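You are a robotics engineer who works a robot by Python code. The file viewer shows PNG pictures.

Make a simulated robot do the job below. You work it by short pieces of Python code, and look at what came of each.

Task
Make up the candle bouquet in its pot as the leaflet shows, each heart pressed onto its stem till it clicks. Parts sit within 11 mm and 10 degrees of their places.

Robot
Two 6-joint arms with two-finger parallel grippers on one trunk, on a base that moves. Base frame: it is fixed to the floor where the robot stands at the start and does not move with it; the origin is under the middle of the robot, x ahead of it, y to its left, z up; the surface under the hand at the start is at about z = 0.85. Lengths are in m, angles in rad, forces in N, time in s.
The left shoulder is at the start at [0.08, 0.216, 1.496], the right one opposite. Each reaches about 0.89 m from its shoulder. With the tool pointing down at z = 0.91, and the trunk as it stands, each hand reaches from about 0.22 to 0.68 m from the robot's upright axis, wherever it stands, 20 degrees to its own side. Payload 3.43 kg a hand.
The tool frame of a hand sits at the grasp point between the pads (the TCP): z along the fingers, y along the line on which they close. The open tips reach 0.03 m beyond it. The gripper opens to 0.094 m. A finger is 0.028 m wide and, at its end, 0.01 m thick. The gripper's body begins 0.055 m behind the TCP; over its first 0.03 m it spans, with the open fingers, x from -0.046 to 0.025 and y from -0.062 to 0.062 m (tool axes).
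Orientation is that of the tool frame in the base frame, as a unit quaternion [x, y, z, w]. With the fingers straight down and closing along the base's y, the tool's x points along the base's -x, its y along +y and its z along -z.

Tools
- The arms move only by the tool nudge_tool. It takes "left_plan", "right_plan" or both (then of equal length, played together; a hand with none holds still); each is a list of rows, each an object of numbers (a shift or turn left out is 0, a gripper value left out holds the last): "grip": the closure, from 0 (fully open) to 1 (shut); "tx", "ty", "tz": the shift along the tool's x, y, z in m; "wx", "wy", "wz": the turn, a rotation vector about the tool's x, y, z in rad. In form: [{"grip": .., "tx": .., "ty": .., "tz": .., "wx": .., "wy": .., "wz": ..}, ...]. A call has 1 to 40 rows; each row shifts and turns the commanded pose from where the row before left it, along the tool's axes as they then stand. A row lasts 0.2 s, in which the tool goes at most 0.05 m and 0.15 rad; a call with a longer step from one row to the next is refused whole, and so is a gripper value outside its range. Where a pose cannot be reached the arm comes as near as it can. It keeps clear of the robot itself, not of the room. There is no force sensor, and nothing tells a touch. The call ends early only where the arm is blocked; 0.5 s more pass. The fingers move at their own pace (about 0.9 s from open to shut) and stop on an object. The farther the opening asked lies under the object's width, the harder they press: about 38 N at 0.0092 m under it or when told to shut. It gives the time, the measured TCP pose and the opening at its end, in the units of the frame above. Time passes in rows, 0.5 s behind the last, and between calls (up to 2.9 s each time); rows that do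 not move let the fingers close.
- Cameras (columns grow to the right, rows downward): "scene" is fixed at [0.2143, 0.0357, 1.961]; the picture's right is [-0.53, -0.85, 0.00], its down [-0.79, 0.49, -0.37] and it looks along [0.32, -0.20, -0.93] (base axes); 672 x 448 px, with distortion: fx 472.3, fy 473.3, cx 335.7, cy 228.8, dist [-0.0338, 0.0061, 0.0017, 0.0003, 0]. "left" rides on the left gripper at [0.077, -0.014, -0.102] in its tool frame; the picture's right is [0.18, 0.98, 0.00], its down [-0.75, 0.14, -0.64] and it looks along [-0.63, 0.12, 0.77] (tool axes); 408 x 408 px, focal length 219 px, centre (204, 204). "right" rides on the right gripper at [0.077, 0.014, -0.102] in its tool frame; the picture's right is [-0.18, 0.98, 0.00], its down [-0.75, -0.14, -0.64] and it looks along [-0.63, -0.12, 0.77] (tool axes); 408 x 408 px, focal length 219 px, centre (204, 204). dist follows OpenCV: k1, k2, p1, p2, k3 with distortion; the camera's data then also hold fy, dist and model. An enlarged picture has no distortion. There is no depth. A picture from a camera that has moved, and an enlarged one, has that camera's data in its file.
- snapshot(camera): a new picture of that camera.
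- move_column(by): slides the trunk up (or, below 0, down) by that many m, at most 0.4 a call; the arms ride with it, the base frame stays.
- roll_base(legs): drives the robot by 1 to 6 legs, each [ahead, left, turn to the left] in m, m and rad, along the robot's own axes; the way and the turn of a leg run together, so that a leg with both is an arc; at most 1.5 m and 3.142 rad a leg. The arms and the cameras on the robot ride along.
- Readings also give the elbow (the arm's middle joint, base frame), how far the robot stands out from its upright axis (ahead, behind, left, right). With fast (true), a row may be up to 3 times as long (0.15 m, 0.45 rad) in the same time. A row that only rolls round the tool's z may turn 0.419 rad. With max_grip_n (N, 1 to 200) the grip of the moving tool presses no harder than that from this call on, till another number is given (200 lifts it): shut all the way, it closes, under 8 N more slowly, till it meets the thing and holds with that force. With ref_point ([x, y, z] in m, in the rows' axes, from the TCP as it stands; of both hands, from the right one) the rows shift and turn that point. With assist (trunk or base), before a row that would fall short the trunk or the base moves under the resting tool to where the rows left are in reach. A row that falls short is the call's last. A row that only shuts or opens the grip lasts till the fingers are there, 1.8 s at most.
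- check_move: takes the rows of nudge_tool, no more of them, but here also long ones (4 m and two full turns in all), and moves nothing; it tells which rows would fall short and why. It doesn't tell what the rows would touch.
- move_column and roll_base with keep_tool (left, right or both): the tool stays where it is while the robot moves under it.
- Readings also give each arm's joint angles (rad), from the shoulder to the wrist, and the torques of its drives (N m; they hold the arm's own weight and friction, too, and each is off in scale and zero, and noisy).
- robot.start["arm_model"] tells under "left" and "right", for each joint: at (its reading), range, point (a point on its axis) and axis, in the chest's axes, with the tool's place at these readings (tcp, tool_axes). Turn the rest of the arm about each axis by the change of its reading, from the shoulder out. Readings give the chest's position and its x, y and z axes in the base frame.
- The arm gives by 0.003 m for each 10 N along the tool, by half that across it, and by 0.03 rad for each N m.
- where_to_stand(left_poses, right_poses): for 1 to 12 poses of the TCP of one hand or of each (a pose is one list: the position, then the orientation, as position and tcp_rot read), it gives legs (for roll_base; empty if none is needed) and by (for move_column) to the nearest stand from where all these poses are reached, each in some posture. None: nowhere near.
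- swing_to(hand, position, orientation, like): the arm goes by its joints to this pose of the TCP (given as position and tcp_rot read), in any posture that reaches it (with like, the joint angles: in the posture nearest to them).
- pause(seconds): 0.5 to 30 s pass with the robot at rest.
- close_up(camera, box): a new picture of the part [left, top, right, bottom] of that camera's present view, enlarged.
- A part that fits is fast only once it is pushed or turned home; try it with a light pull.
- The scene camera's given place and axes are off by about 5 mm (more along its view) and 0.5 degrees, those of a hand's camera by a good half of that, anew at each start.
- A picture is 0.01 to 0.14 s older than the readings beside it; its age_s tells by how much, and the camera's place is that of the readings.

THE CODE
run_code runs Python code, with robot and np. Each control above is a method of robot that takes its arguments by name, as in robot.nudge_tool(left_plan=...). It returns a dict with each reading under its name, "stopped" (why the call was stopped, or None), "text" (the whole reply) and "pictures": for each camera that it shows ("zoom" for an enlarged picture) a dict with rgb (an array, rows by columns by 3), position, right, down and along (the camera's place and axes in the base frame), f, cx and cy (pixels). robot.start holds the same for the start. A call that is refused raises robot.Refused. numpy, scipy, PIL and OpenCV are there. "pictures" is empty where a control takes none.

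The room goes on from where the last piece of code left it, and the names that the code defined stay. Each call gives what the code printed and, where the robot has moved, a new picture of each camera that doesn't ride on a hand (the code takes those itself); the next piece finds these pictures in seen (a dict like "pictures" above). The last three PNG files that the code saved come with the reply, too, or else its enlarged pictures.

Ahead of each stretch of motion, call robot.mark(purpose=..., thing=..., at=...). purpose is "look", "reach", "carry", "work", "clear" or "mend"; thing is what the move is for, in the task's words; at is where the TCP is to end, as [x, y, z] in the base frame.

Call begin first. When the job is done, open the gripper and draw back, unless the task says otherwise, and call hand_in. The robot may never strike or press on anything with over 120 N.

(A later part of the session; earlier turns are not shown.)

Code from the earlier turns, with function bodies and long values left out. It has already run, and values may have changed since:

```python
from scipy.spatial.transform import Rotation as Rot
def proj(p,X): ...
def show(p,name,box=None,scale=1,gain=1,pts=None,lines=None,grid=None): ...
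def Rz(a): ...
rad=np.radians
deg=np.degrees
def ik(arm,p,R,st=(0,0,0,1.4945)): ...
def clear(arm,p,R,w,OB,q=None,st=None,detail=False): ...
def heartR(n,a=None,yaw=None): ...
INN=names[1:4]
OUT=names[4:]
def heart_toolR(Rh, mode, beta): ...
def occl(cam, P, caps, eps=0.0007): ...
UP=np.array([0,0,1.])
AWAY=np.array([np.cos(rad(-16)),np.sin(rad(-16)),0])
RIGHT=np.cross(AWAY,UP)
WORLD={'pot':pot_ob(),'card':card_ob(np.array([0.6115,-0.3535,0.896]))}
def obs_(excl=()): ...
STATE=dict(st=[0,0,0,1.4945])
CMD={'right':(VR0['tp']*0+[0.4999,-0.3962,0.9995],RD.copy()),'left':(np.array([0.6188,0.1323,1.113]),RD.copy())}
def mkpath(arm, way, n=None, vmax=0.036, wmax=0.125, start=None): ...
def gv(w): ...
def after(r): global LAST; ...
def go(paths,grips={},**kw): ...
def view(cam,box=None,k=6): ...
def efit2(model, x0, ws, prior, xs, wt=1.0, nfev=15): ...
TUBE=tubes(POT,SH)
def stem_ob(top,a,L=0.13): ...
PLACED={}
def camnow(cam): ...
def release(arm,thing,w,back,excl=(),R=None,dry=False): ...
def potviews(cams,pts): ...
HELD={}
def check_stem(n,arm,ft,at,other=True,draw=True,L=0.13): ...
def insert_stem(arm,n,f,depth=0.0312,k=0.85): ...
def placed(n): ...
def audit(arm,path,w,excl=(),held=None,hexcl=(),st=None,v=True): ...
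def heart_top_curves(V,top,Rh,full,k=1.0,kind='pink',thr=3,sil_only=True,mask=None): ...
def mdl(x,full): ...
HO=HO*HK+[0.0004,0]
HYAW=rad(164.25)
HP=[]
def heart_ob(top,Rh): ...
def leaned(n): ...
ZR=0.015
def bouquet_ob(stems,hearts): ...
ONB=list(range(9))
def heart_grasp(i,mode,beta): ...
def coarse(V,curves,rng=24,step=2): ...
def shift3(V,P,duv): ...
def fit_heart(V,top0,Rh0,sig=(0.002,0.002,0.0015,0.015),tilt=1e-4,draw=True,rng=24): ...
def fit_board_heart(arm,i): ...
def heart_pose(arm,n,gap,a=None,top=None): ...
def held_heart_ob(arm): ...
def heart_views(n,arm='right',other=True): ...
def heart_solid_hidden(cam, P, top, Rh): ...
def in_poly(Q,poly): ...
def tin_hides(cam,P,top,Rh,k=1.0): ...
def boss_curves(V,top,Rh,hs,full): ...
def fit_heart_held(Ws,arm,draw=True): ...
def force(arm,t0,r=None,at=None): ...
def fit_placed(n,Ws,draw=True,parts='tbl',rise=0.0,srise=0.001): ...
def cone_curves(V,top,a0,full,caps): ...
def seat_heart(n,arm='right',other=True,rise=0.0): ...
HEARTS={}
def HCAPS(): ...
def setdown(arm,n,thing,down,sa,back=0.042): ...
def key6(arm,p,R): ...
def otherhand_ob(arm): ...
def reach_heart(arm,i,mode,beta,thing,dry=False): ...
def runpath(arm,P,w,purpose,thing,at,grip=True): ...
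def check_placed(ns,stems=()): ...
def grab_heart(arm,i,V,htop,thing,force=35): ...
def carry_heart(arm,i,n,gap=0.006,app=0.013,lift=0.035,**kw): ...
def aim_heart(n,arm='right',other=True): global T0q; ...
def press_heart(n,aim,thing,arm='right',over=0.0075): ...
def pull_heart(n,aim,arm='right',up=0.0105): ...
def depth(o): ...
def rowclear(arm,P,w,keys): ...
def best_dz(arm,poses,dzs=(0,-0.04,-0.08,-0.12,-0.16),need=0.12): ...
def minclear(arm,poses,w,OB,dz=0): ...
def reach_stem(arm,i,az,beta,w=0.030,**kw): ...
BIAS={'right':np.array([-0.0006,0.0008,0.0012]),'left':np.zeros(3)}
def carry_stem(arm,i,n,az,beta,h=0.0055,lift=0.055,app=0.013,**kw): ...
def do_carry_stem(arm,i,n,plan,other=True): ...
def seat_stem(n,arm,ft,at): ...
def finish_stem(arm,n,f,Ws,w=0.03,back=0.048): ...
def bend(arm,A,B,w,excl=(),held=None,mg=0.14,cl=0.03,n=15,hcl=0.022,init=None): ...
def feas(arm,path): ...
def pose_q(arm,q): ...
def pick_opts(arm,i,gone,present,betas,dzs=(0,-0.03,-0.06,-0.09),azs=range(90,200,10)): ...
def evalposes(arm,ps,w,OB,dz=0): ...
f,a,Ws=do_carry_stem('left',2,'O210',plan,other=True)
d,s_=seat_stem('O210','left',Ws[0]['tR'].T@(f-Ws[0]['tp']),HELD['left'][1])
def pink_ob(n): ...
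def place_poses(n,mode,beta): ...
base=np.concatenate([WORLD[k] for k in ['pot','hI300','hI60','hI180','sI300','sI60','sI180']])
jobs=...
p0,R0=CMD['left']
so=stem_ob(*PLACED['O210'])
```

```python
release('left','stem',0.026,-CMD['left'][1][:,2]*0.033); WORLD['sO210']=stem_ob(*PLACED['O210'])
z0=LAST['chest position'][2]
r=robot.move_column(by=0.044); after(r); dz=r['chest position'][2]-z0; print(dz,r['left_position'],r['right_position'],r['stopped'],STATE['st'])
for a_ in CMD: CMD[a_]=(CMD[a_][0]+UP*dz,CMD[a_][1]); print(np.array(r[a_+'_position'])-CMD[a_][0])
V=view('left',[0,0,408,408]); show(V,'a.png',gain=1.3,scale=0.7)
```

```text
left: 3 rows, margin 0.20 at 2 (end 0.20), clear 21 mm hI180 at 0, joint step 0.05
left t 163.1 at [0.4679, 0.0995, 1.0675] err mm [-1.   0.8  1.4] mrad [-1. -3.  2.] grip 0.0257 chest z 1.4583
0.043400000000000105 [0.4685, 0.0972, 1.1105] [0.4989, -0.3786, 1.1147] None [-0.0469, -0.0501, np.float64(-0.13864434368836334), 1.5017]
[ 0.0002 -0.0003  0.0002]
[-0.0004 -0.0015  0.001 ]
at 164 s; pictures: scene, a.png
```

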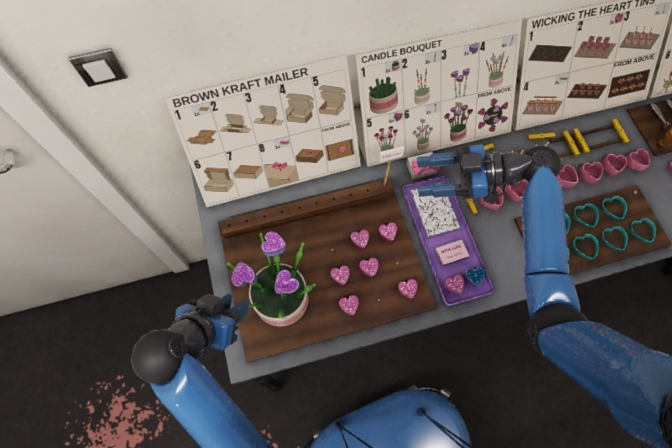

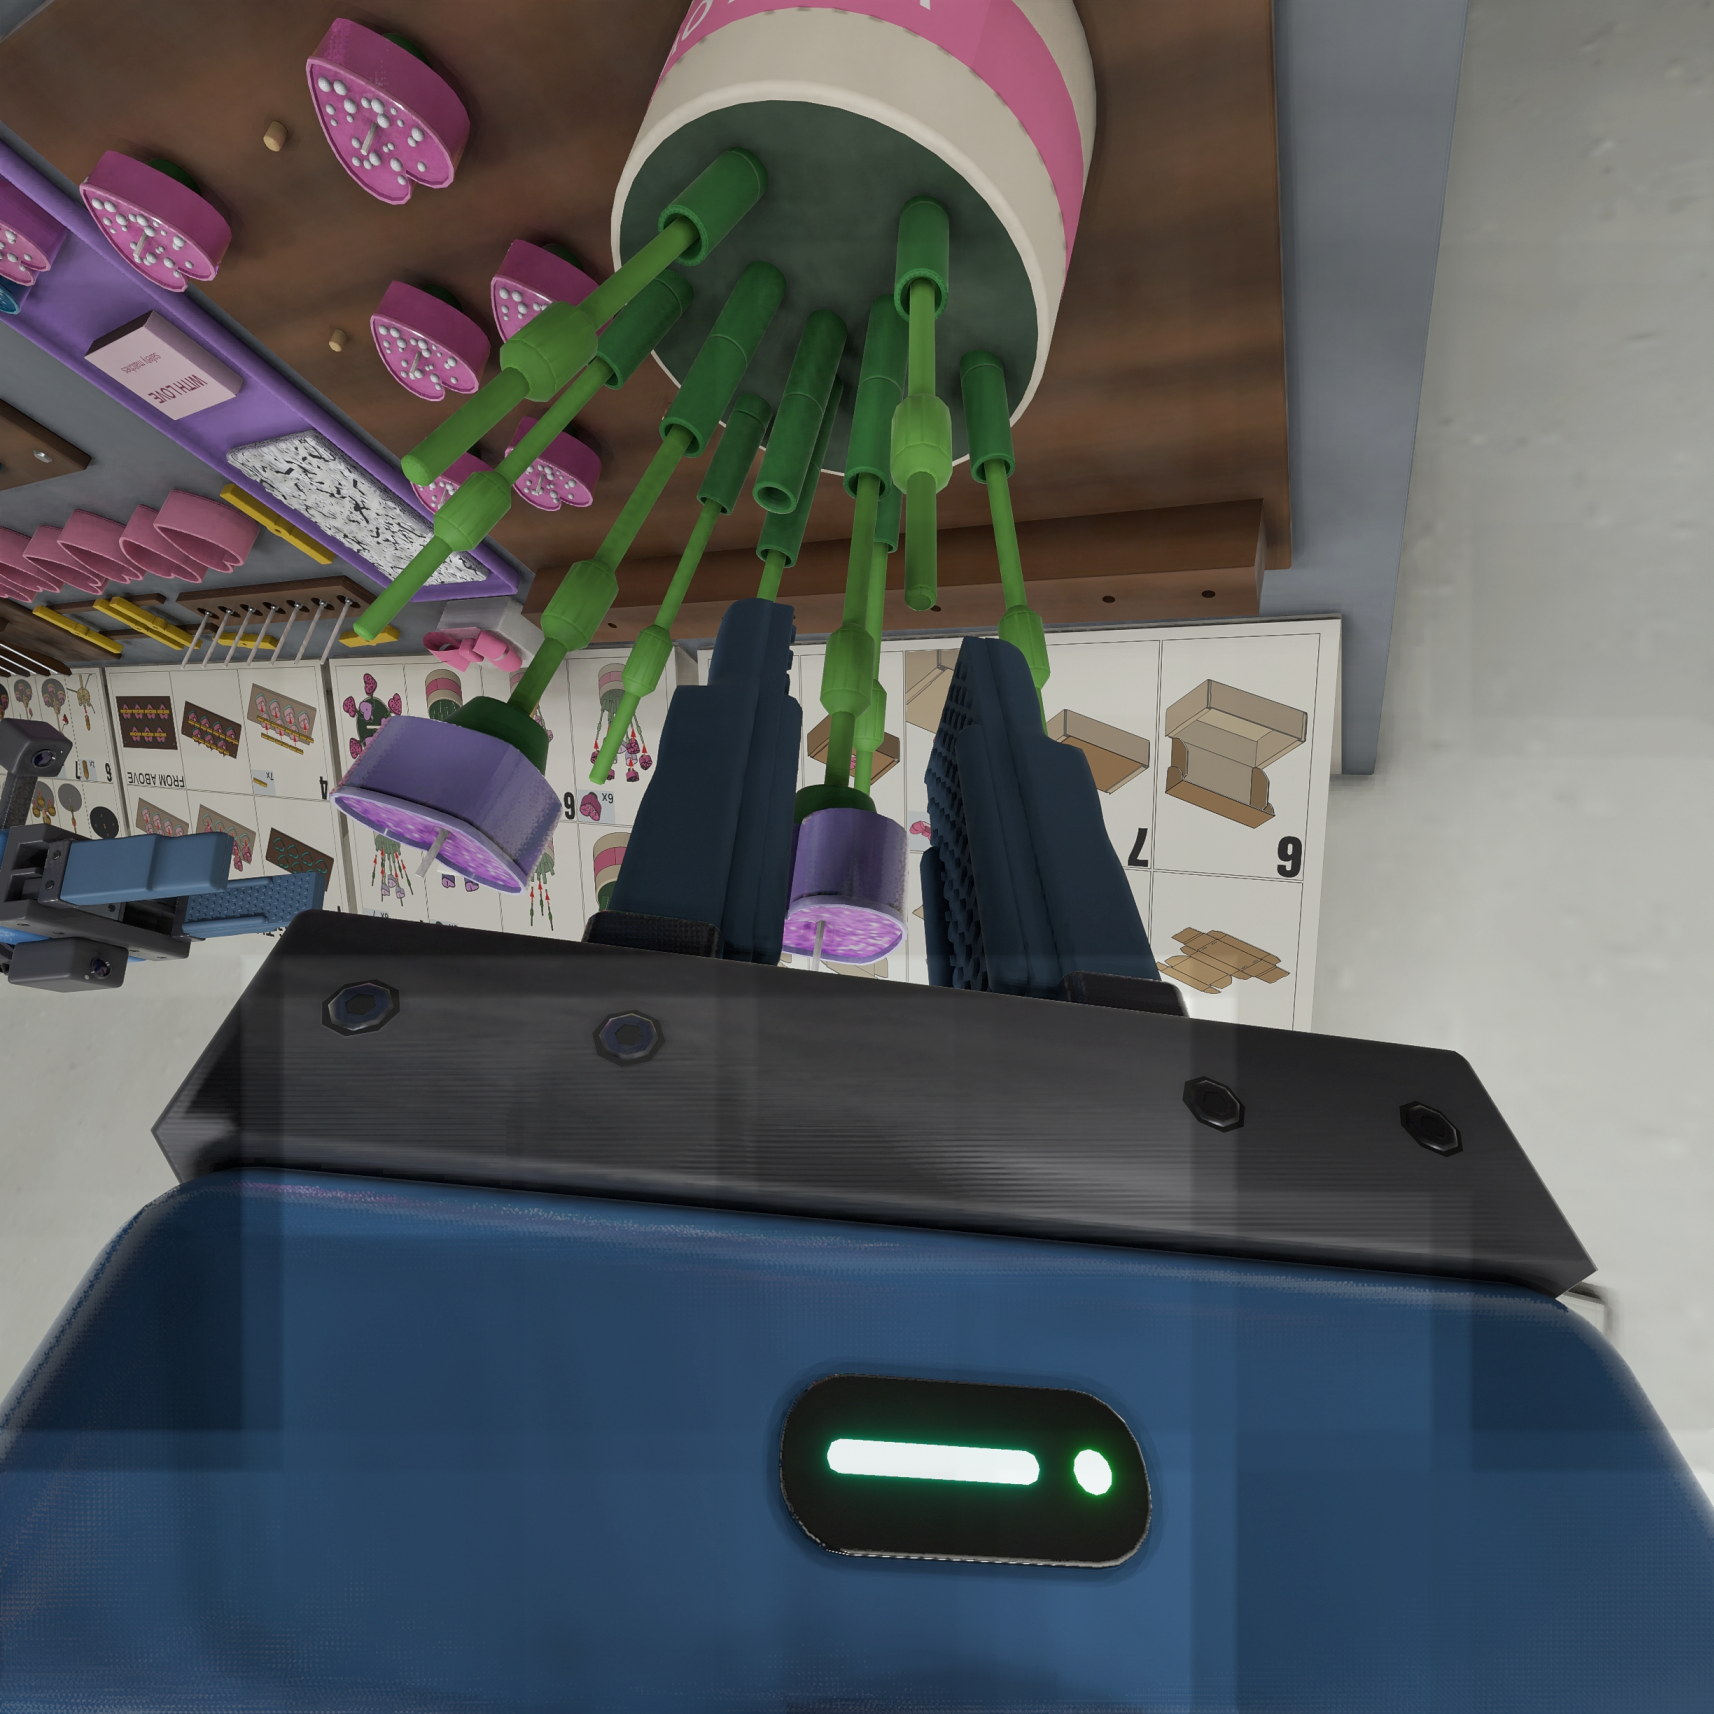

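```python
def check_placed(ns,stems=(),cams=('left',)):
    Ws=potviews(list(cams)+['scene'],[HEARTS[n][0]+d*0.03 for n in ns for d in (UP,AWAY,-AWAY,RIGHT,-RIGHT)]+[PLACED[n][0] for n in stems]); Sc=Ws[-1]
    for n in stems: PLACED[n]=fit_placed(n,Ws,draw=False); WORLD['s'+n]=stem_ob(*PLACED[n])
    ls=[]
    for n in ns:
        top0,Rh0=HEARTS[n]; oth=[c for m,(t_,R_) in HEARTS.items() if m!=n for c in [(t_-R_[:,2]*0.021,t_,0.0235)]]
        foot=top0-Rh0[:,2]*0.1504
        def pose(x):
            R=Rot.from_rotvec(Rh0@x).as_matrix()@Rh0; return foot+R[:,2]*0.1504,R
        def mdl(x,full): return heart_top_curves(Sc,*pose(x),full,mask=lambda P:~occl(Sc['position'],P,oth))
        d=shift3(Sc,top0,coarse(Sc,mdl(np.zeros(3),True),16,1)); x0=np.r_[(Rh0.T@np.cross(Rh0[:,2],d))[:2]/0.15,0]
        x,sd,obs=efit2(mdl,x0,(5,3,2),lambda x:x/[0.05,0.05,0.3],1e-3,wt=0.7)
        HEARTS[n]=pose(x); top,R=HEARTS[n]; T,aT=TUBE[n]; WORLD['h'+n]=heart_ob(top,R); PLACED[n]=(foot+R[:,2]*0.13,R[:,2]); WORLD['s'+n]=stem_ob(*PLACED[n])
        e=heartR(n,aT).T@Rot.from_matrix(R@heartR(n,aT).T).as_rotvec()
        print('>>',n,'off nominal mm',round(np.linalg.norm(top-T-aT*0.1202)*1000,1),'tilt deg',round(deg(np.linalg.norm(e[:2])),1),'turn deg',round(deg(e[2]),1))
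        ls.append(np.c_[np.r_[HO,HO[:1]],np.zeros(len(HO)+1)]@R.T+top)
    for V,nm in zip(Ws[::-1],('c.png','b.png','a.png')):
        show(V,nm,gain=1.3,scale=1.5 if V is Sc else 0.8,lines=[proj(V,l) for l in ls],pts=[proj(V,PLACED[n][0]) for n in stems])
    return Ws
Ws=check_placed(INN,OUT,cams=('left','right'))
```

```text
n 547 of 920 median 0.35 inl 0.99
left pose fix [ 2.4 -0.1 -0.2 -0.3  0.6  0.1]
n 384 of 920 median 0.27 inl 0.94
right pose fix [ 0.1  1.3  0.6  0.3 -1.4  1.3]
n 456 of 1040 median 0.2 inl 0.99
scene pose fix [-1.   0.9  1.1  0.1  0.1 -0. ]
n 225 of 744 median 0.21 inl 0.98
O90 top above mouth 99.5 side [ 3.73  0.03 -1.09] lean deg 1.91 sd [0.08 0.1  0.12 1.34 1.54]
n 365 of 744 median 0.21 inl 0.99
O30 top above mouth 99.6 side [ 1.36 -3.57 -1.16] lean deg 1.91 sd [0.06 0.1  0.1  1.15 1.51]
n 401 of 744 median 0.35 inl 1.0
O330 top above mouth 99.6 side [-2.54 -2.57 -1.11] lean deg 1.82 sd [0.04 0.16 0.06 1.23 2.62]
n 337 of 744 median 0.37 inl 0.88
O270 top above mouth 99.5 side [-3.68  0.52 -1.13] lean deg 1.89 sd [0.04 0.14 0.08 1.09 2.45]
n 227 of 744 median 0.35 inl 0.99
O210 top above mouth 99.9 side [-1.36  3.77 -1.22] lean deg 2.12 sd [0.09 0.1  0.1  1.6  0.94]
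n 130 of 744 median 0.27 inl 1.0
O150 top above mouth 99.6 side [ 2.42  2.51 -1.07] lean deg 1.78 sd [0.14 0.1  0.14 2.95 1.56]
n 56 of 60 median 0.28 inl 1.0
>> I180 off nominal mm 5.4 tilt deg 2.0 turn deg 0.5
n 56 of 60 median 0.29 inl 1.0
>> I60 off nominal mm 5.8 tilt deg 2.2 turn deg -0.1
n 56 of 60 median 0.33 inl 0.98
>> I300 off nominal mm 5.0 tilt deg 1.9 turn deg -1.5
at 164 s; pictures: c.png, b.png, a.png
```

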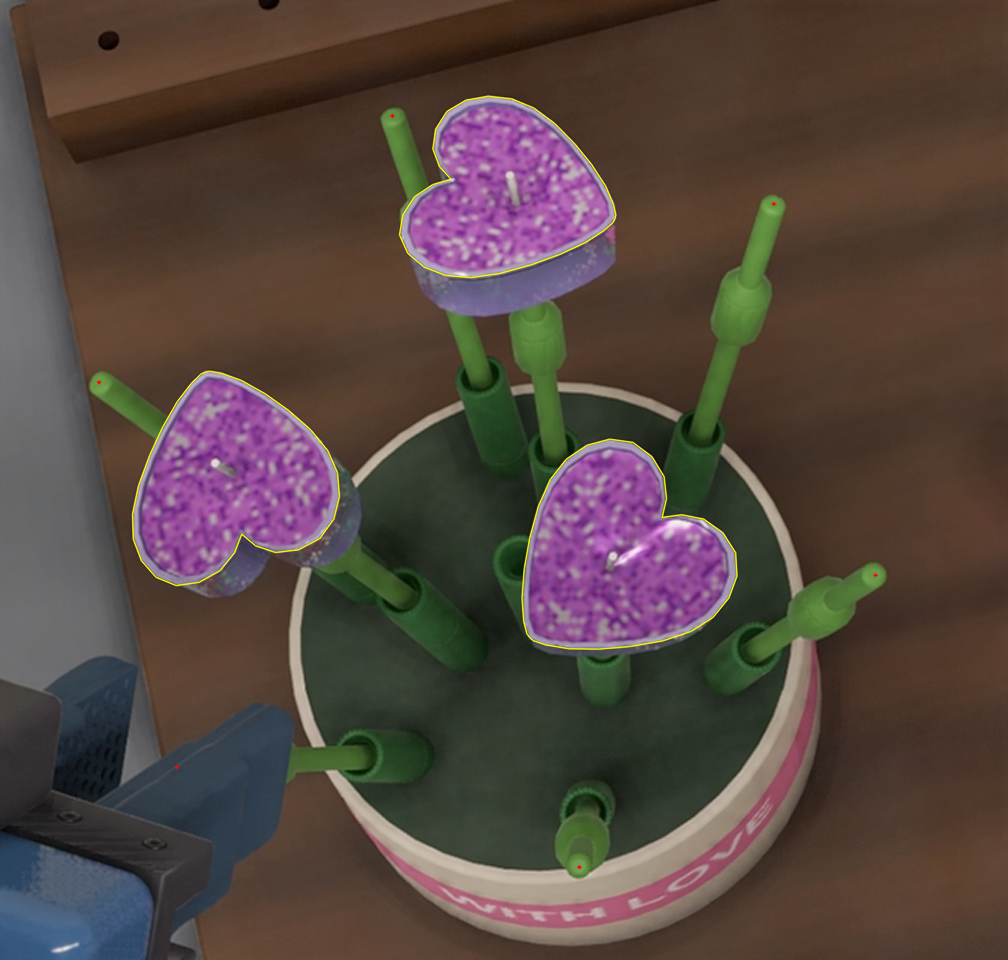

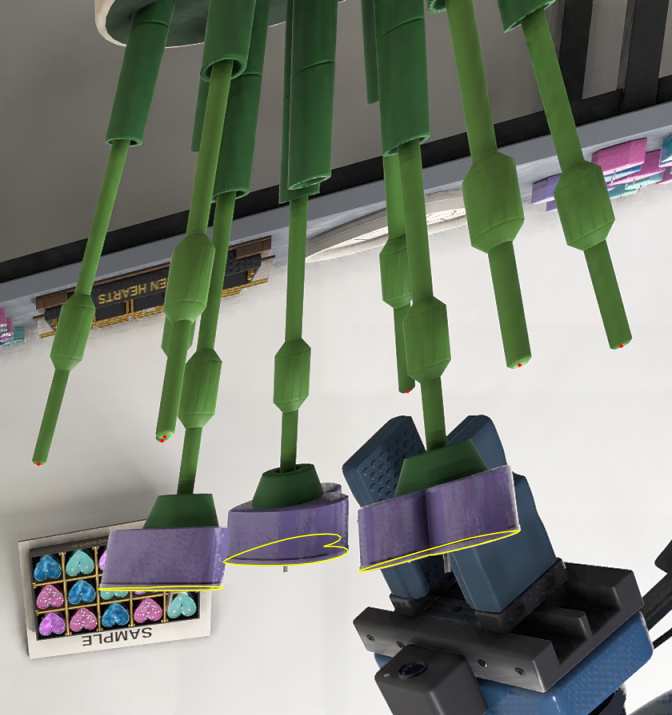

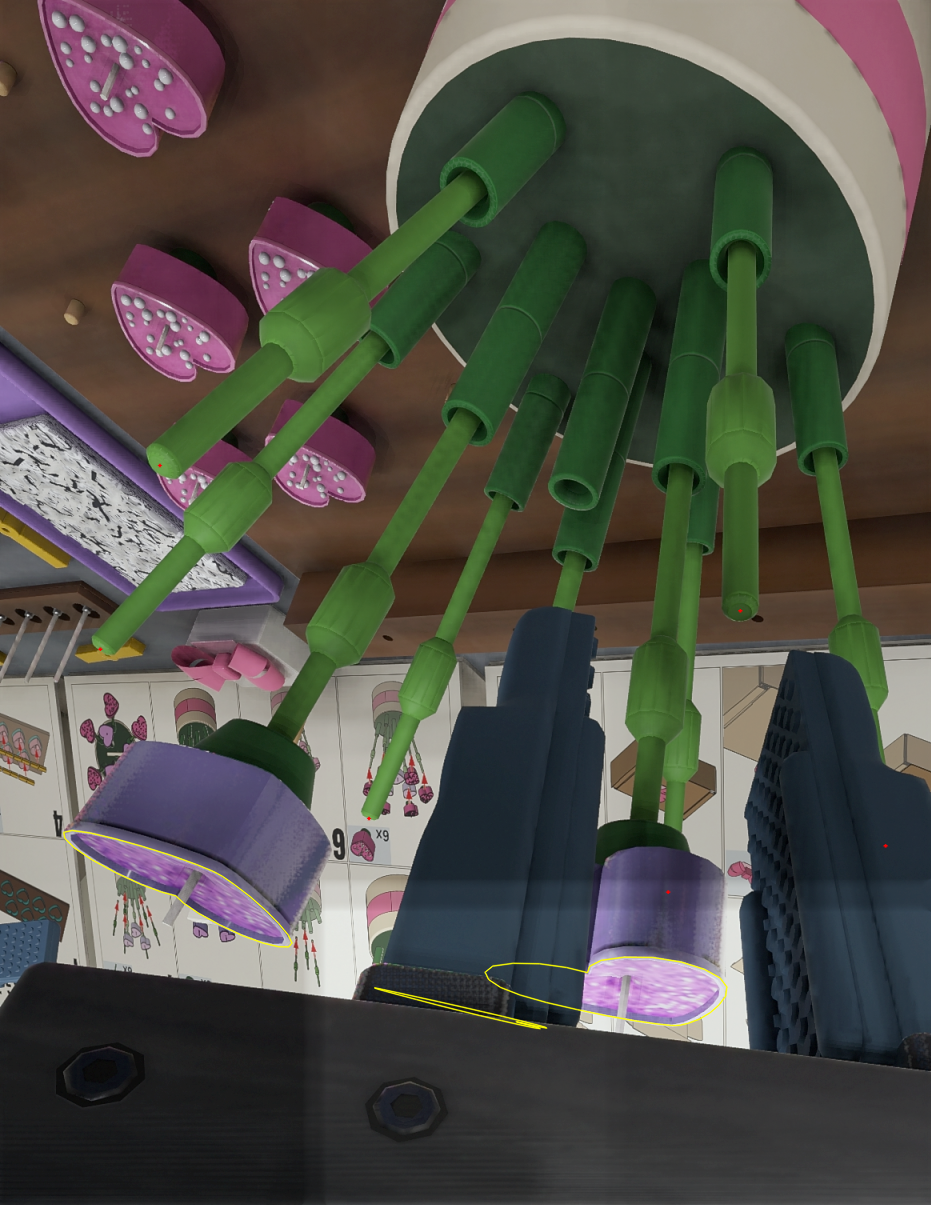

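```python
pg,Rg=heart_grasp(6,90,34); B=(pg-Rg[:,2]*0.065,Rg); print(pg,B[0])
P=mkpath('left',bend('left',CMD['left'],B,0.057,init=([-0.12,0.06,0.05],[-0.10,0.02,0.08]))+[(*B,0.02),(pg-Rg[:,2]*0.04,Rg)]); audit('left',P,[0.026]*2+[0.057]*(len(P)-2))
print(feas('left',P)); print(np.array([p for p,_ in P]).round(3))
print(min(clear('left',p,R,0.057,otherhand_ob('left'),ik('left',p,R,STATE['st'])[0],STATE['st']) for p,R in P))
```

```text
[ 0.3959 -0.1325  0.9044] [ 0.386  -0.1675  0.9583]
bend cost 2.41 [-0.11  0.09  0.14  0.07 -0.2   0.01 -0.05  0.01 -0.01 -0.08 -0.1   0.02]
left: 21 rows, margin 0.13 at 15 (end 0.16), clear 12 mm sO210 at 0, joint step 0.22
(True, 'every row is in reach')
[[ 0.464  0.098  1.112]
 [ 0.452  0.096  1.118]
 [ 0.435  0.093  1.126]
 [ 0.419  0.086  1.13 ]
 [ 0.405  0.077  1.13 ]
 [ 0.393  0.066  1.126]
 [ 0.384  0.054  1.12 ]
 [ 0.377  0.039  1.111]
 [ 0.372  0.023  1.099]
 [ 0.369  0.006  1.086]
 [ 0.367 -0.012  1.071]
 [ 0.366 -0.032  1.055]
 [ 0.367 -0.051  1.039]
 [ 0.369 -0.071  1.023]
 [ 0.371 -0.09   1.008]
 [ 0.374 -0.109  0.994]
 [ 0.378 -0.128  0.981]
 [ 0.381 -0.146  0.97 ]
 [ 0.385 -0.162  0.961]
 [ 0.389 -0.159  0.944]
 [ 0.39  -0.154  0.938]]
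0.05677142727461651
at 164 s; pictures: scene
```

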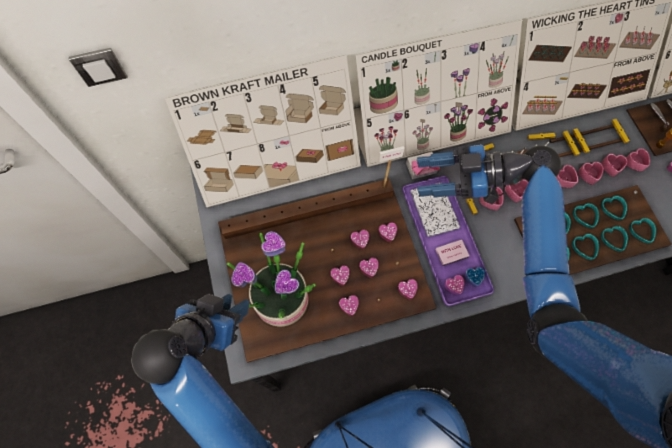

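```python
def perrow(arm,P,w,excl=()):
    out=[]
    for p,R in P:
        q,m=ik(arm,p,R,STATE['st']); c,k=min((clear(arm,p,R,w,WORLD[k],q,STATE['st']),k) for k in WORLD if k not in excl); out.append('%.2f/%d%s'%(m,c*1000,k if c<0.02 else ''))
    print(' '.join(out))
perrow('left',P,0.057)
def drycarry(arm,i,n,mode,beta,**kw):
    keep=CMD[arm],HELD.get(arm); pg,Rg=heart_grasp(i,mode,beta); CMD[arm]=(pg,Rg); HELD[arm]=(np.array([-0.0003,-0.0001,ZR]),Rg.T@Rz(HYAW))
    try: P2,at_=carry_heart(arm,i,n,**kw)
    finally: CMD[arm],HELD[arm]=keep
    perrow(arm,P2,0.043,['bh%d'%i]); print(np.array([p for p,_ in P2]).round(3)[::2]); return P2
P2=drycarry('left',6,'O210',90,34,init=([-0.08,0.0,0.10],[-0.14,0.08,0.05]))
```

```text
0.19/20 0.17/21 0.15/31 0.14/37 0.14/38 0.15/36 0.16/32 0.17/30 0.17/31 0.17/29 0.16/38 0.16/35 0.15/40 0.14/40 0.13/43 0.13/54 0.13/46 0.14/43 0.14/39 0.15/24 0.16/16bh6
bend cost 1.63 [-0.08  0.01  0.04  0.03 -0.09  0.02 -0.12  0.05  0.07  0.01 -0.18  0.04]
left: 27 rows, margin 0.13 at 23 (end 0.16), clear 16 mm hI180 at 26, joint step 0.24
 held: 32 32 34 41 49 57 64 63 62 63 62 60 58 56 54 53 53 54 55 54 50 47 44 42 38 34 30 27 23 21 20 20 20 20 20 20 22 24 27 30 34 37 38 33 29 23 18 16 15 14 12 9sO210 6sO210
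0.19/20 0.19/22 0.18/39 0.15/56 0.14/45 0.14/34 0.14/29 0.15/31 0.16/40 0.18/41 0.20/39 0.22/42 0.24/39 0.25/34 0.24/31 0.23/29 0.23/29 0.21/29 0.19/33 0.17/38 0.15/37 0.14/31 0.13/26 0.13/22 0.13/18hI180 0.14/16hI180 0.16/15hI180
[[ 0.396 -0.133  0.912]
 [ 0.39  -0.121  0.952]
 [ 0.378 -0.095  0.978]
 [ 0.368 -0.069  1.003]
 [ 0.362 -0.042  1.026]
 [ 0.358 -0.016  1.047]
 [ 0.359  0.009  1.067]
 [ 0.364  0.033  1.084]
 [ 0.374  0.055  1.098]
 [ 0.389  0.074  1.109]
 [ 0.41   0.091  1.118]
 [ 0.436  0.105  1.123]
 [ 0.465  0.115  1.125]
 [ 0.473  0.112  1.113]]
at 164 s; pictures: none, as the robot has not moved
```

```python
robot.mark(purpose='reach',thing='pink heart',at=pg.tolist())
r=go({'left':P},{'left':[gv(0.026)]*2+[gv(0.057)]*(len(P)-2)})
V,htop,Rh=fit_board_heart('left',6)
print(htop-HP[6],deg(np.arctan2(Rh[1,0],Rh[0,0])))
```

```text
left t 169.0 at [0.3894, -0.1556, 0.9397] err mm [-0.4 -1.5  2.2] mrad [2. 2. 1.] grip 0.0566 chest z 1.5024
n 56 of 60 median 0.29 inl 0.93
heart off [-0.2 -0.6 -0.4  2.2 -0.  -0. ] [0.07 0.29 0.19 5.66 0.1  0.1 ]
[-0.0002 -0.0006 -0.0004] 164.37723042574953
at 169 s; pictures: scene, a.png
```

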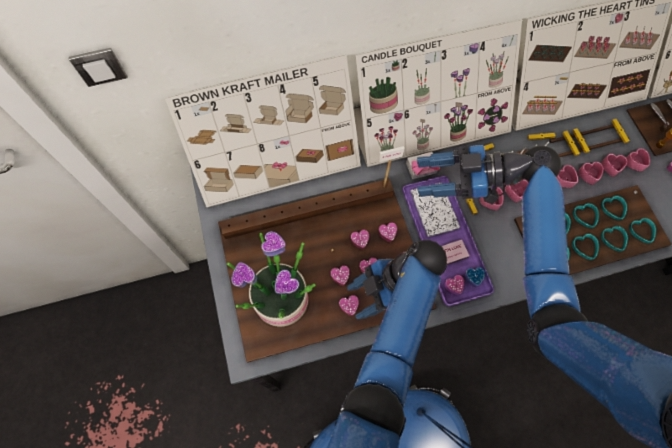

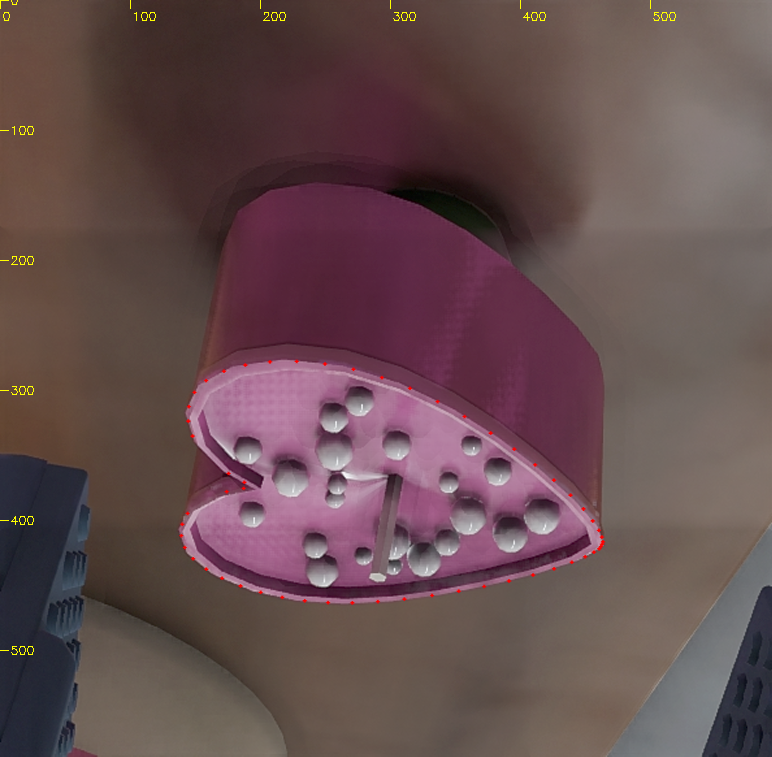

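```python
grab_heart('left',6,V,htop,'pink heart')
BIAS['left']=np.array([0.0008,-0.0003,0.0015])
P,at_=carry_heart('left',6,'O210',init=([-0.08,0.01,0.04],[-0.12,0.06,0.07]))
perrow('left',P,0.043,['bh6']); print(feas('left',P)); print(np.array([p for p,_ in P]).round(3)[:5])
V=view('left',[100,30,320,250]); show(V,'b.png',gain=1.3,scale=0.7)
```

```text
left: 4 rows, margin 0.16 at 0 (end 0.19), clear 5 mm bh6 at 3, joint step 0.05
left t 171.2 at [0.3975, -0.1323, 0.9027] err mm [0.7 1.2 1.3] mrad [5. 1. 1.] grip 0.0416 chest z 1.5024
bend cost 1.67 [-0.09  0.01  0.03  0.01 -0.08 -0.   -0.12  0.06  0.07  0.01 -0.18  0.04]
left: 27 rows, margin 0.13 at 23 (end 0.16), clear 16 mm hI180 at 26, joint step 0.24
 held: 30 31 32 39 47 54 62 63 63 63 64 64 62 61 58 57 56 56 57 58 54 50 46 44 41 37 33 29 25 22 21 20 21 20 20 20 22 24 27 30 34 37 38 33 29 23 18 16 15 14 12 9sO210 6sO210
0.19/19bh3 0.20/21 0.19/36 0.17/53 0.16/48 0.15/38 0.16/31 0.16/31 0.18/37 0.20/45 0.22/41 0.24/42 0.25/41 0.26/36 0.25/32 0.24/30 0.24/29 0.22/29 0.19/32 0.17/37 0.15/37 0.14/31 0.13/26 0.13/22 0.13/18hI180 0.14/16hI180 0.16/16hI180
(True, 'every row is in reach')
[[ 0.397 -0.134  0.909]
 [ 0.396 -0.133  0.93 ]
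 [ 0.39  -0.122  0.948]
 [ 0.383 -0.11   0.96 ]
 [ 0.377 -0.097  0.973]]
at 171 s; pictures: scene, b.png
```

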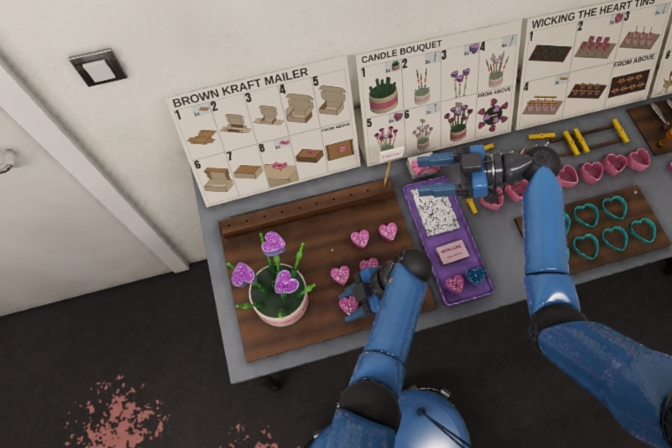

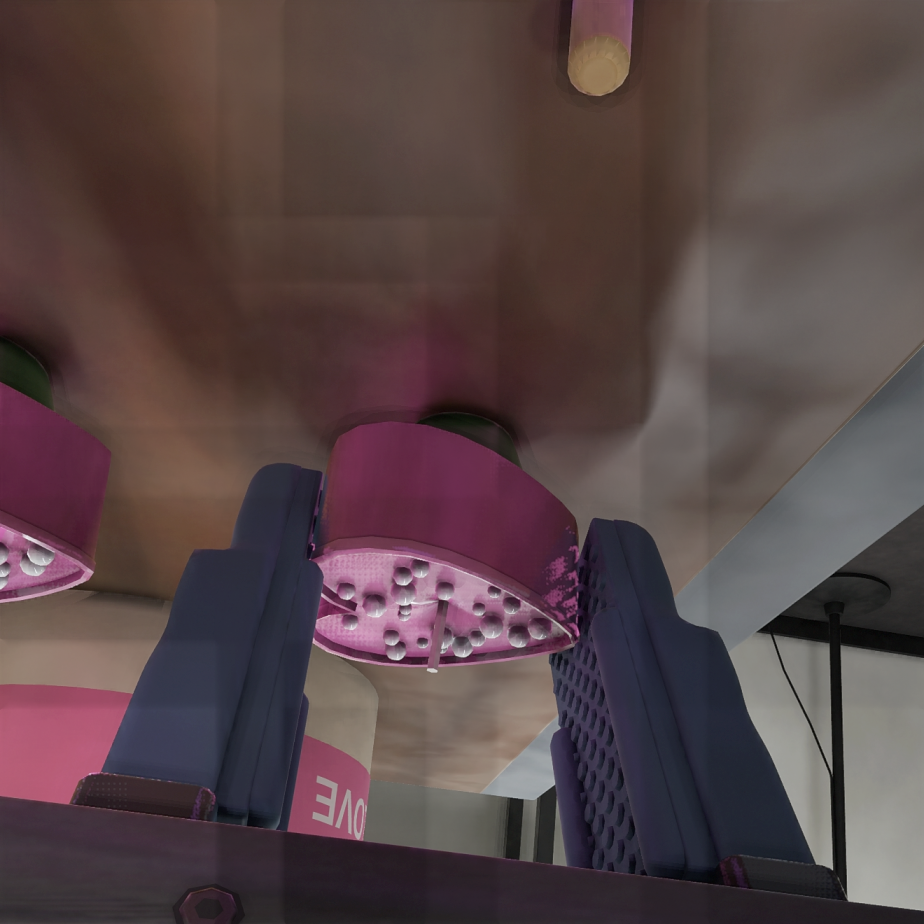

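```python
runpath('left',P,0,'carry','pink heart',at_,grip=False); WORLD.pop('bh6'); ONB.remove(6)
aim=aim_heart('O210','left')
```

```text
left t 177.1 at [0.4726, 0.113, 1.1163] err mm [0.1 0.5 3.8] mrad [ 5. -1. 10.] grip 0.0416 chest z 1.5024
n 504 of 1040 median 0.39 inl 0.94
left pose fix [ 1.1 -1.7  0.9  1.8  0.9 -0.9]
n 376 of 920 median 0.26 inl 0.93
right pose fix [ 0.4  1.1  0.5  0.5 -1.4  1.5]
n 43 of 168 median 0.16 inl 0.98
held heart fix [-1.   0.5  0.1  2.6  2.3] sd [0.2 0.4 0.1 9.3 7.5]
n 131 of 496 median 0.17 inl 0.98
O210 top above mouth 99.8 side [-1.37  3.64 -1.18] lean deg 2.02 sd [0.08 0.23 0.15 2.29 2.72]
stem top moved [-0.  -0.1 -0. ]
>> gap 9.7 side [-2.28 -0.55 -0.02] angle [-0.29  0.02 -0.03] turn 0.4
at 177 s; pictures: scene, a.png, b.png
```

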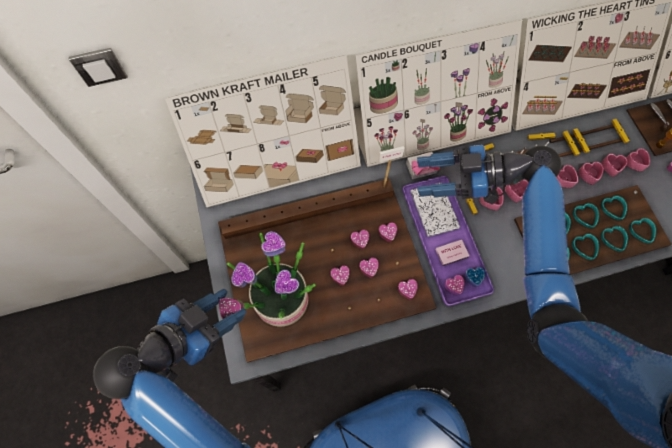

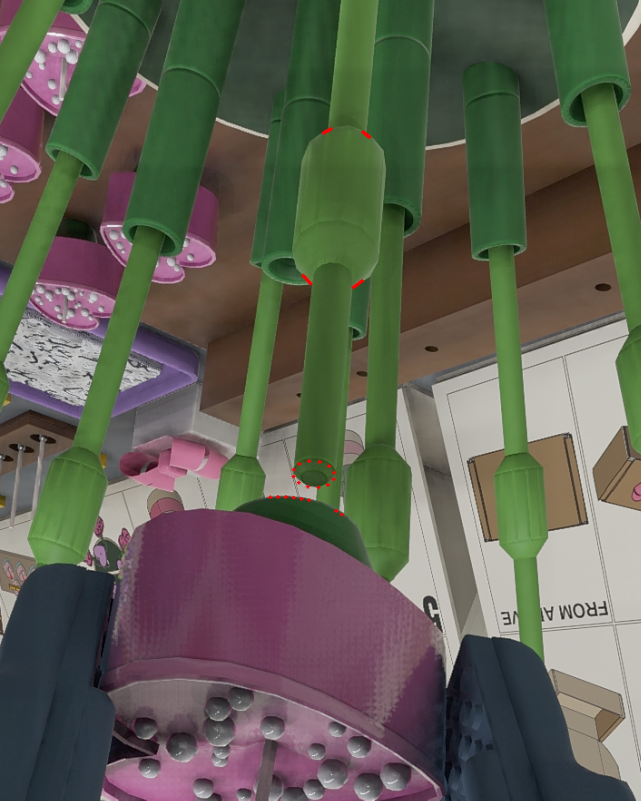

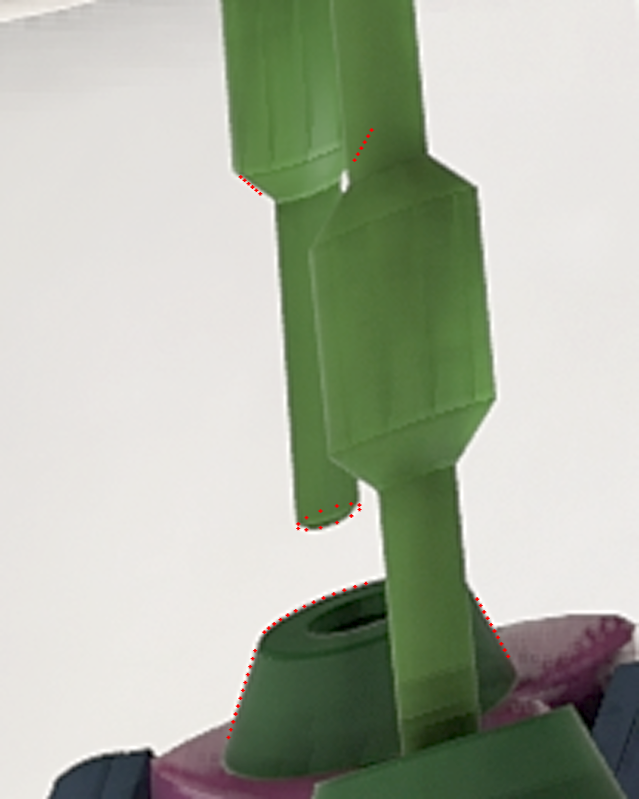

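```python
o=press_heart('O210',aim,'pink heart','left'); print(depth(o))
```

```text
left t 178.8 at [0.4739, 0.1058, 1.095] err mm [-3.3  2.9  8.3] mrad [-7. -7.  6.] grip 0.0416 chest z 1.5025
force [  0.9  -3.9 -13.2] along 13.7
n 499 of 1040 median 0.4 inl 0.93
left pose fix [ 0.9 -0.2  0.9  2.1  1.3  1.1]
n 383 of 920 median 0.27 inl 0.92
right pose fix [ 0.7  1.5  0.3 -0.3 -0.7  1.3]
n 27 of 168 median 0.07 inl 1.0
held heart fix [-0.   0.1  0.1  0.7  0.2] sd [0.2 0.4 0.1 9.5 7.5]
n 94 of 400 median 0.19 inl 0.99
O210 top above mouth 99.1 side [-1.7   3.73 -1.23] lean deg 2.07 sd [0.14 0.37 0.16 3.1  4.05]
>> boss below tip mm 10.61 side [-0.11 -0.25  0.07] boss above mouth 88.49 angle [ 0.1   0.1  -0.02]
0.010612780517903602
at 179 s; pictures: scene, a.png, b.png
```

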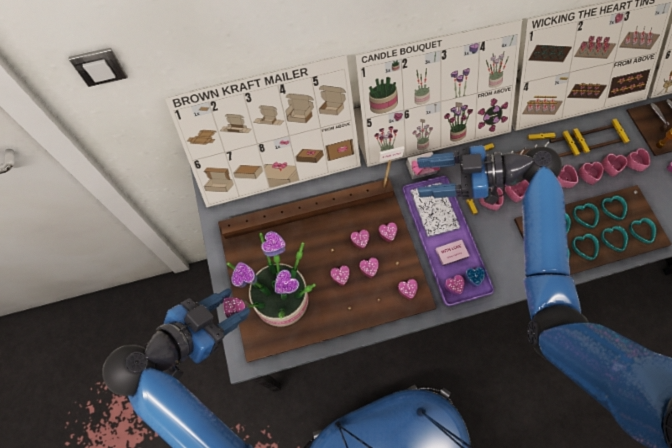

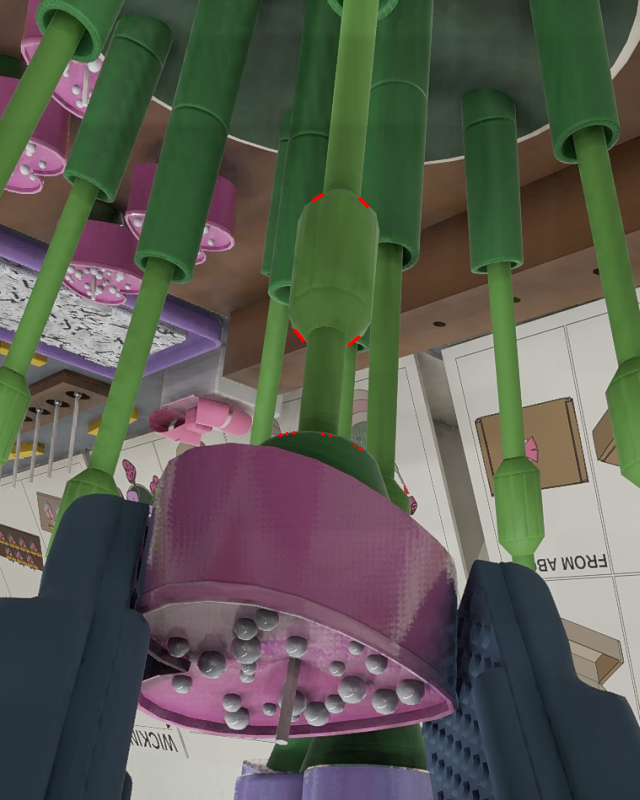

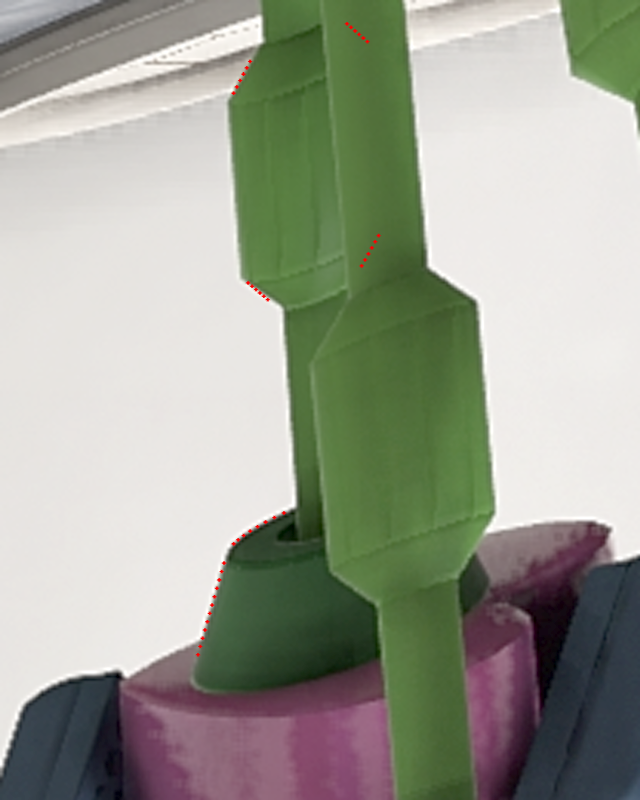

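```python
o=pull_heart('O210',aim,'left'); print(depth(o))
```

```text
left t 179.9 at [0.4747, 0.1076, 1.0991] err mm [-1.7  1.4  2.5] mrad [4. 1. 4.] grip 0.0416 chest z 1.5019
force [-1.4  0.7  2. ]
n 506 of 1040 median 0.41 inl 0.93
left pose fix [ 1.5 -0.5  0.6  2.3  0.5  0.2]
n 374 of 920 median 0.27 inl 0.92
right pose fix [0.7 0.9 0.6 0.5 0.9 0.6]
n 31 of 168 median 0.24 inl 0.97
held heart fix [0.1 0.  0.  0.2 0.9] sd [0.2 0.4 0.1 9.5 7.6]
n 94 of 400 median 0.21 inl 0.97
O210 top above mouth 102.8 side [-0.9   2.6  -0.84] lean deg 1.42 sd [0.14 0.38 0.17 3.08 4.05]
>> boss below tip mm 10.54 side [-0.01 -0.21  0.07] boss above mouth 92.24 angle [0.25 0.04 0.01]
0.01053865796140992
at 180 s; pictures: scene, a.png, b.png
```

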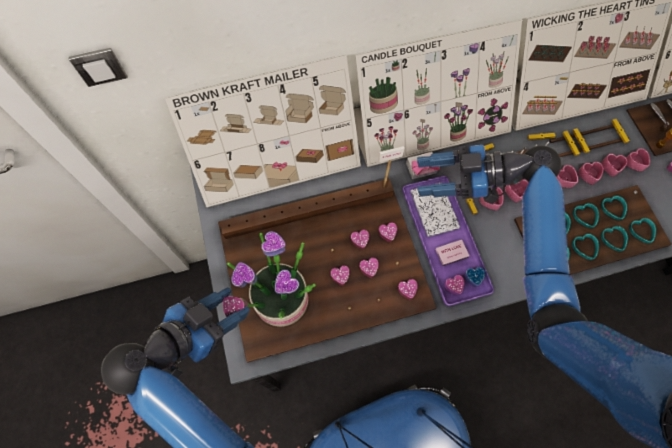

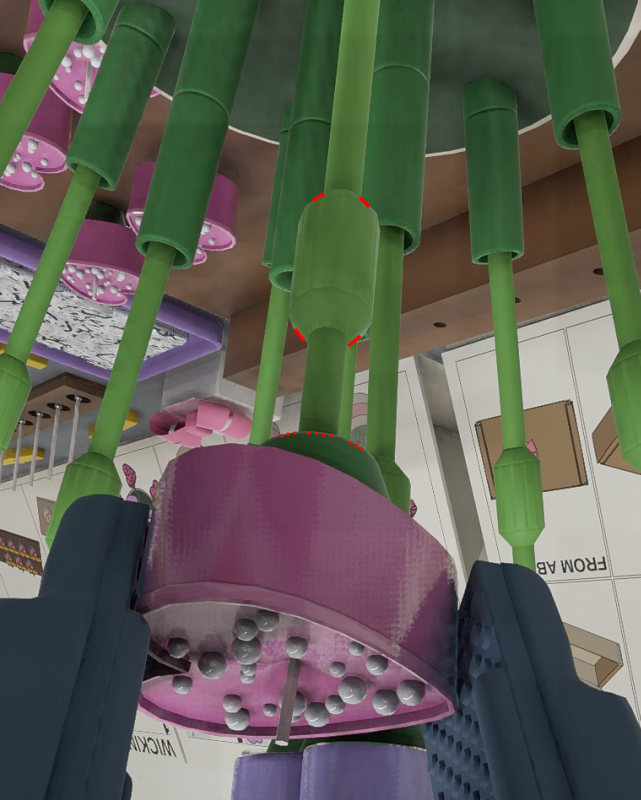

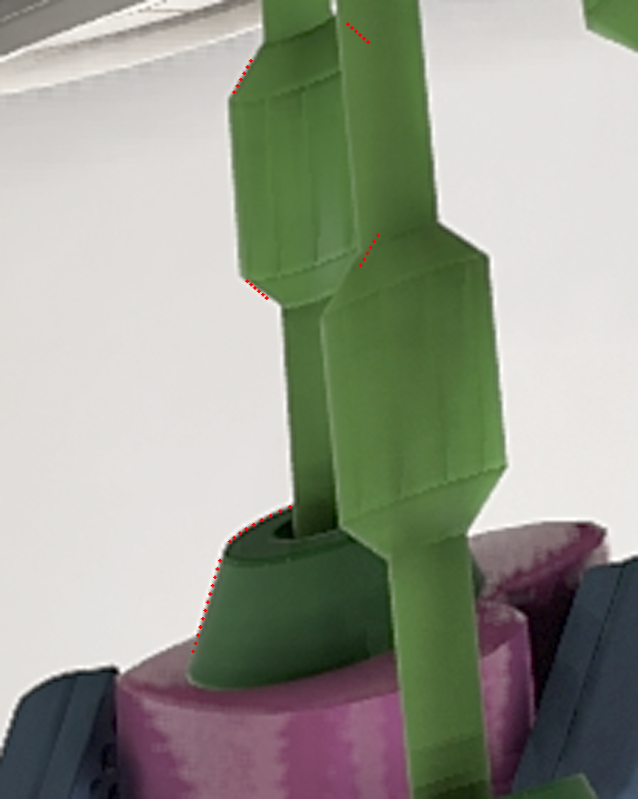

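```python
setdown('left','O210','pink heart',0.0048,aim[2],back=0.036)
def plan_reach(arm,i,mode,beta,init=None,back=0.065):
    pg,Rg=heart_grasp(i,mode,beta); B=(pg-Rg[:,2]*back,Rg)
    P=mkpath(arm,bend(arm,CMD[arm],B,0.057,init=init)+[(*B,0.02),(pg-Rg[:,2]*0.04,Rg)]); audit(arm,P,0.057); perrow(arm,P,0.057)
    print(feas(arm,P),'other hand',round(min(clear(arm,p,R,0.057,otherhand_ob(arm),ik(arm,p,R,STATE['st'])[0],STATE['st']) for p,R in P),3)); print(np.array([p for p,_ in P]).round(3)[::2]); return P,pg
P,pg=plan_reach('left',3,90,15,init=([-0.14,0.06,0.08],[-0.12,0.0,0.05]))
P2=drycarry('left',3,'O270',90,15,init=([-0.05,-0.03,0.05],[-0.08,-0.03,0.05]))
```

```text
left t 180.6 at [0.4759, 0.1055, 1.0951] err mm [-0.9  0.8  3. ] mrad [ 1. -1.  7.] grip 0.0416 chest z 1.5031
force [-1.4 -0.1 -0.9]
left: 4 rows, margin 0.13 at 3 (end 0.13), clear 18 mm hI180 at 0, joint step 0.03
left t 182.5 at [0.4677, 0.133, 1.1147] err mm [-1.8  0.4  1.1] mrad [ 1. -2.  6.] grip 0.0567 chest z 1.5027
bend cost 3.53 [-0.14  0.03  0.16  0.04 -0.34  0.06 -0.1  -0.05  0.07  0.01 -0.03  0.09]
left: 25 rows, margin 0.12 at 2 (end 0.36), clear 11 mm hO210 at 1, joint step 0.20
0.12/11hO210 0.12/11hO210 0.12/13hO210 0.13/18hO210 0.13/23 0.14/31 0.15/38 0.16/43 0.16/39 0.16/36 0.16/30 0.15/28 0.14/33 0.13/37 0.13/36 0.13/32 0.13/28 0.14/33 0.16/32 0.18/27 0.22/34 0.26/48 0.32/48 0.36/29 0.36/21
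(True, 'every row is in reach') other hand 0.038
[[ 0.465  0.13   1.116]
 [ 0.44   0.114  1.133]
 [ 0.414  0.089  1.146]
 [ 0.395  0.06   1.15 ]
 [ 0.384  0.03   1.146]
 [ 0.379 -0.002  1.135]
 [ 0.38  -0.034  1.118]
 [ 0.387 -0.065  1.095]
 [ 0.399 -0.095  1.068]
 [ 0.416 -0.121  1.038]
 [ 0.437 -0.145  1.006]
 [ 0.461 -0.162  0.973]
 [ 0.466 -0.158  0.945]]
bend cost 1.04 [-0.04 -0.04  0.02  0.07 -0.03  0.02 -0.1  -0.05  0.06 -0.02  0.04  0.  ]
left: 17 rows, margin 0.14 at 8 (end 0.19), clear 25 mm hI300 at 16, joint step 0.24
 held: 26 27 29 35 44 54 63 65 66 60 56 52 48 46 44 40 38 36 36 36 36 37 39 40 36 31 27 19 16 13 12 9sO270 6sO270
0.38/36 0.38/41 0.35/46 0.29/38 0.24/30 0.20/34 0.17/46 0.15/49 0.14/49 0.15/44 0.16/42 0.20/42 0.22/33 0.18/31 0.16/28 0.17/25 0.19/24
[[ 0.469 -0.148  0.915]
 [ 0.455 -0.144  0.96 ]
 [ 0.425 -0.131  0.999]
 [ 0.398 -0.113  1.037]
 [ 0.377 -0.088  1.071]
 [ 0.367 -0.057  1.098]
 [ 0.37  -0.019  1.118]
 [ 0.386  0.022  1.127]
 [ 0.395  0.032  1.116]]
at 182 s; pictures: scene
```

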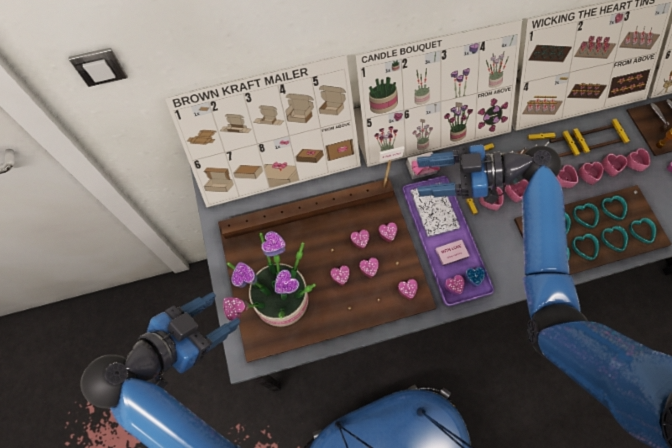

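```python
runpath('left',P,0.057,'reach','pink heart',pg)
V,htop,Rh=fit_board_heart('left',3)
print(htop-HP[3],deg(np.arctan2(Rh[1,0],Rh[0,0])))
Ws=check_placed(INN+['O210'],['O270'],cams=())
```

```text
left t 187.9 at [0.4667, -0.1591, 0.9464] err mm [ 0.2 -0.7  1.3] mrad [ 1. -2.  7.] grip 0.0567 chest z 1.5027
n 55 of 60 median 0.26 inl 0.95
heart off [-0.7 -1.9 -2.  -1.   0.  -0. ] [0.05 0.19 0.23 4.67 0.1  0.1 ]
[-0.0007 -0.0019 -0.002 ] 164.19403196837027
n 455 of 1040 median 0.2 inl 1.0
scene pose fix [-1.1  0.8  1.1  0.1  0.2  0.1]
n 67 of 248 median 0.32 inl 0.75
O270 top above mouth 99.7 side [-3.51  0.59 -1.08] lean deg 1.76 sd [0.28 0.16 0.98 3.15 3.16]
n 56 of 60 median 0.28 inl 1.0
>> I180 off nominal mm 5.3 tilt deg 2.0 turn deg 0.6
n 56 of 60 median 0.24 inl 1.0
>> I60 off nominal mm 5.8 tilt deg 2.2 turn deg -0.0
n 56 of 60 median 0.3 inl 1.0
>> I300 off nominal mm 5.1 tilt deg 1.9 turn deg -1.7
n 56 of 60 median 0.36 inl 1.0
>> O210 off nominal mm 5.2 tilt deg 2.0 turn deg 0.4
at 188 s; pictures: scene, a.png, c.png
```

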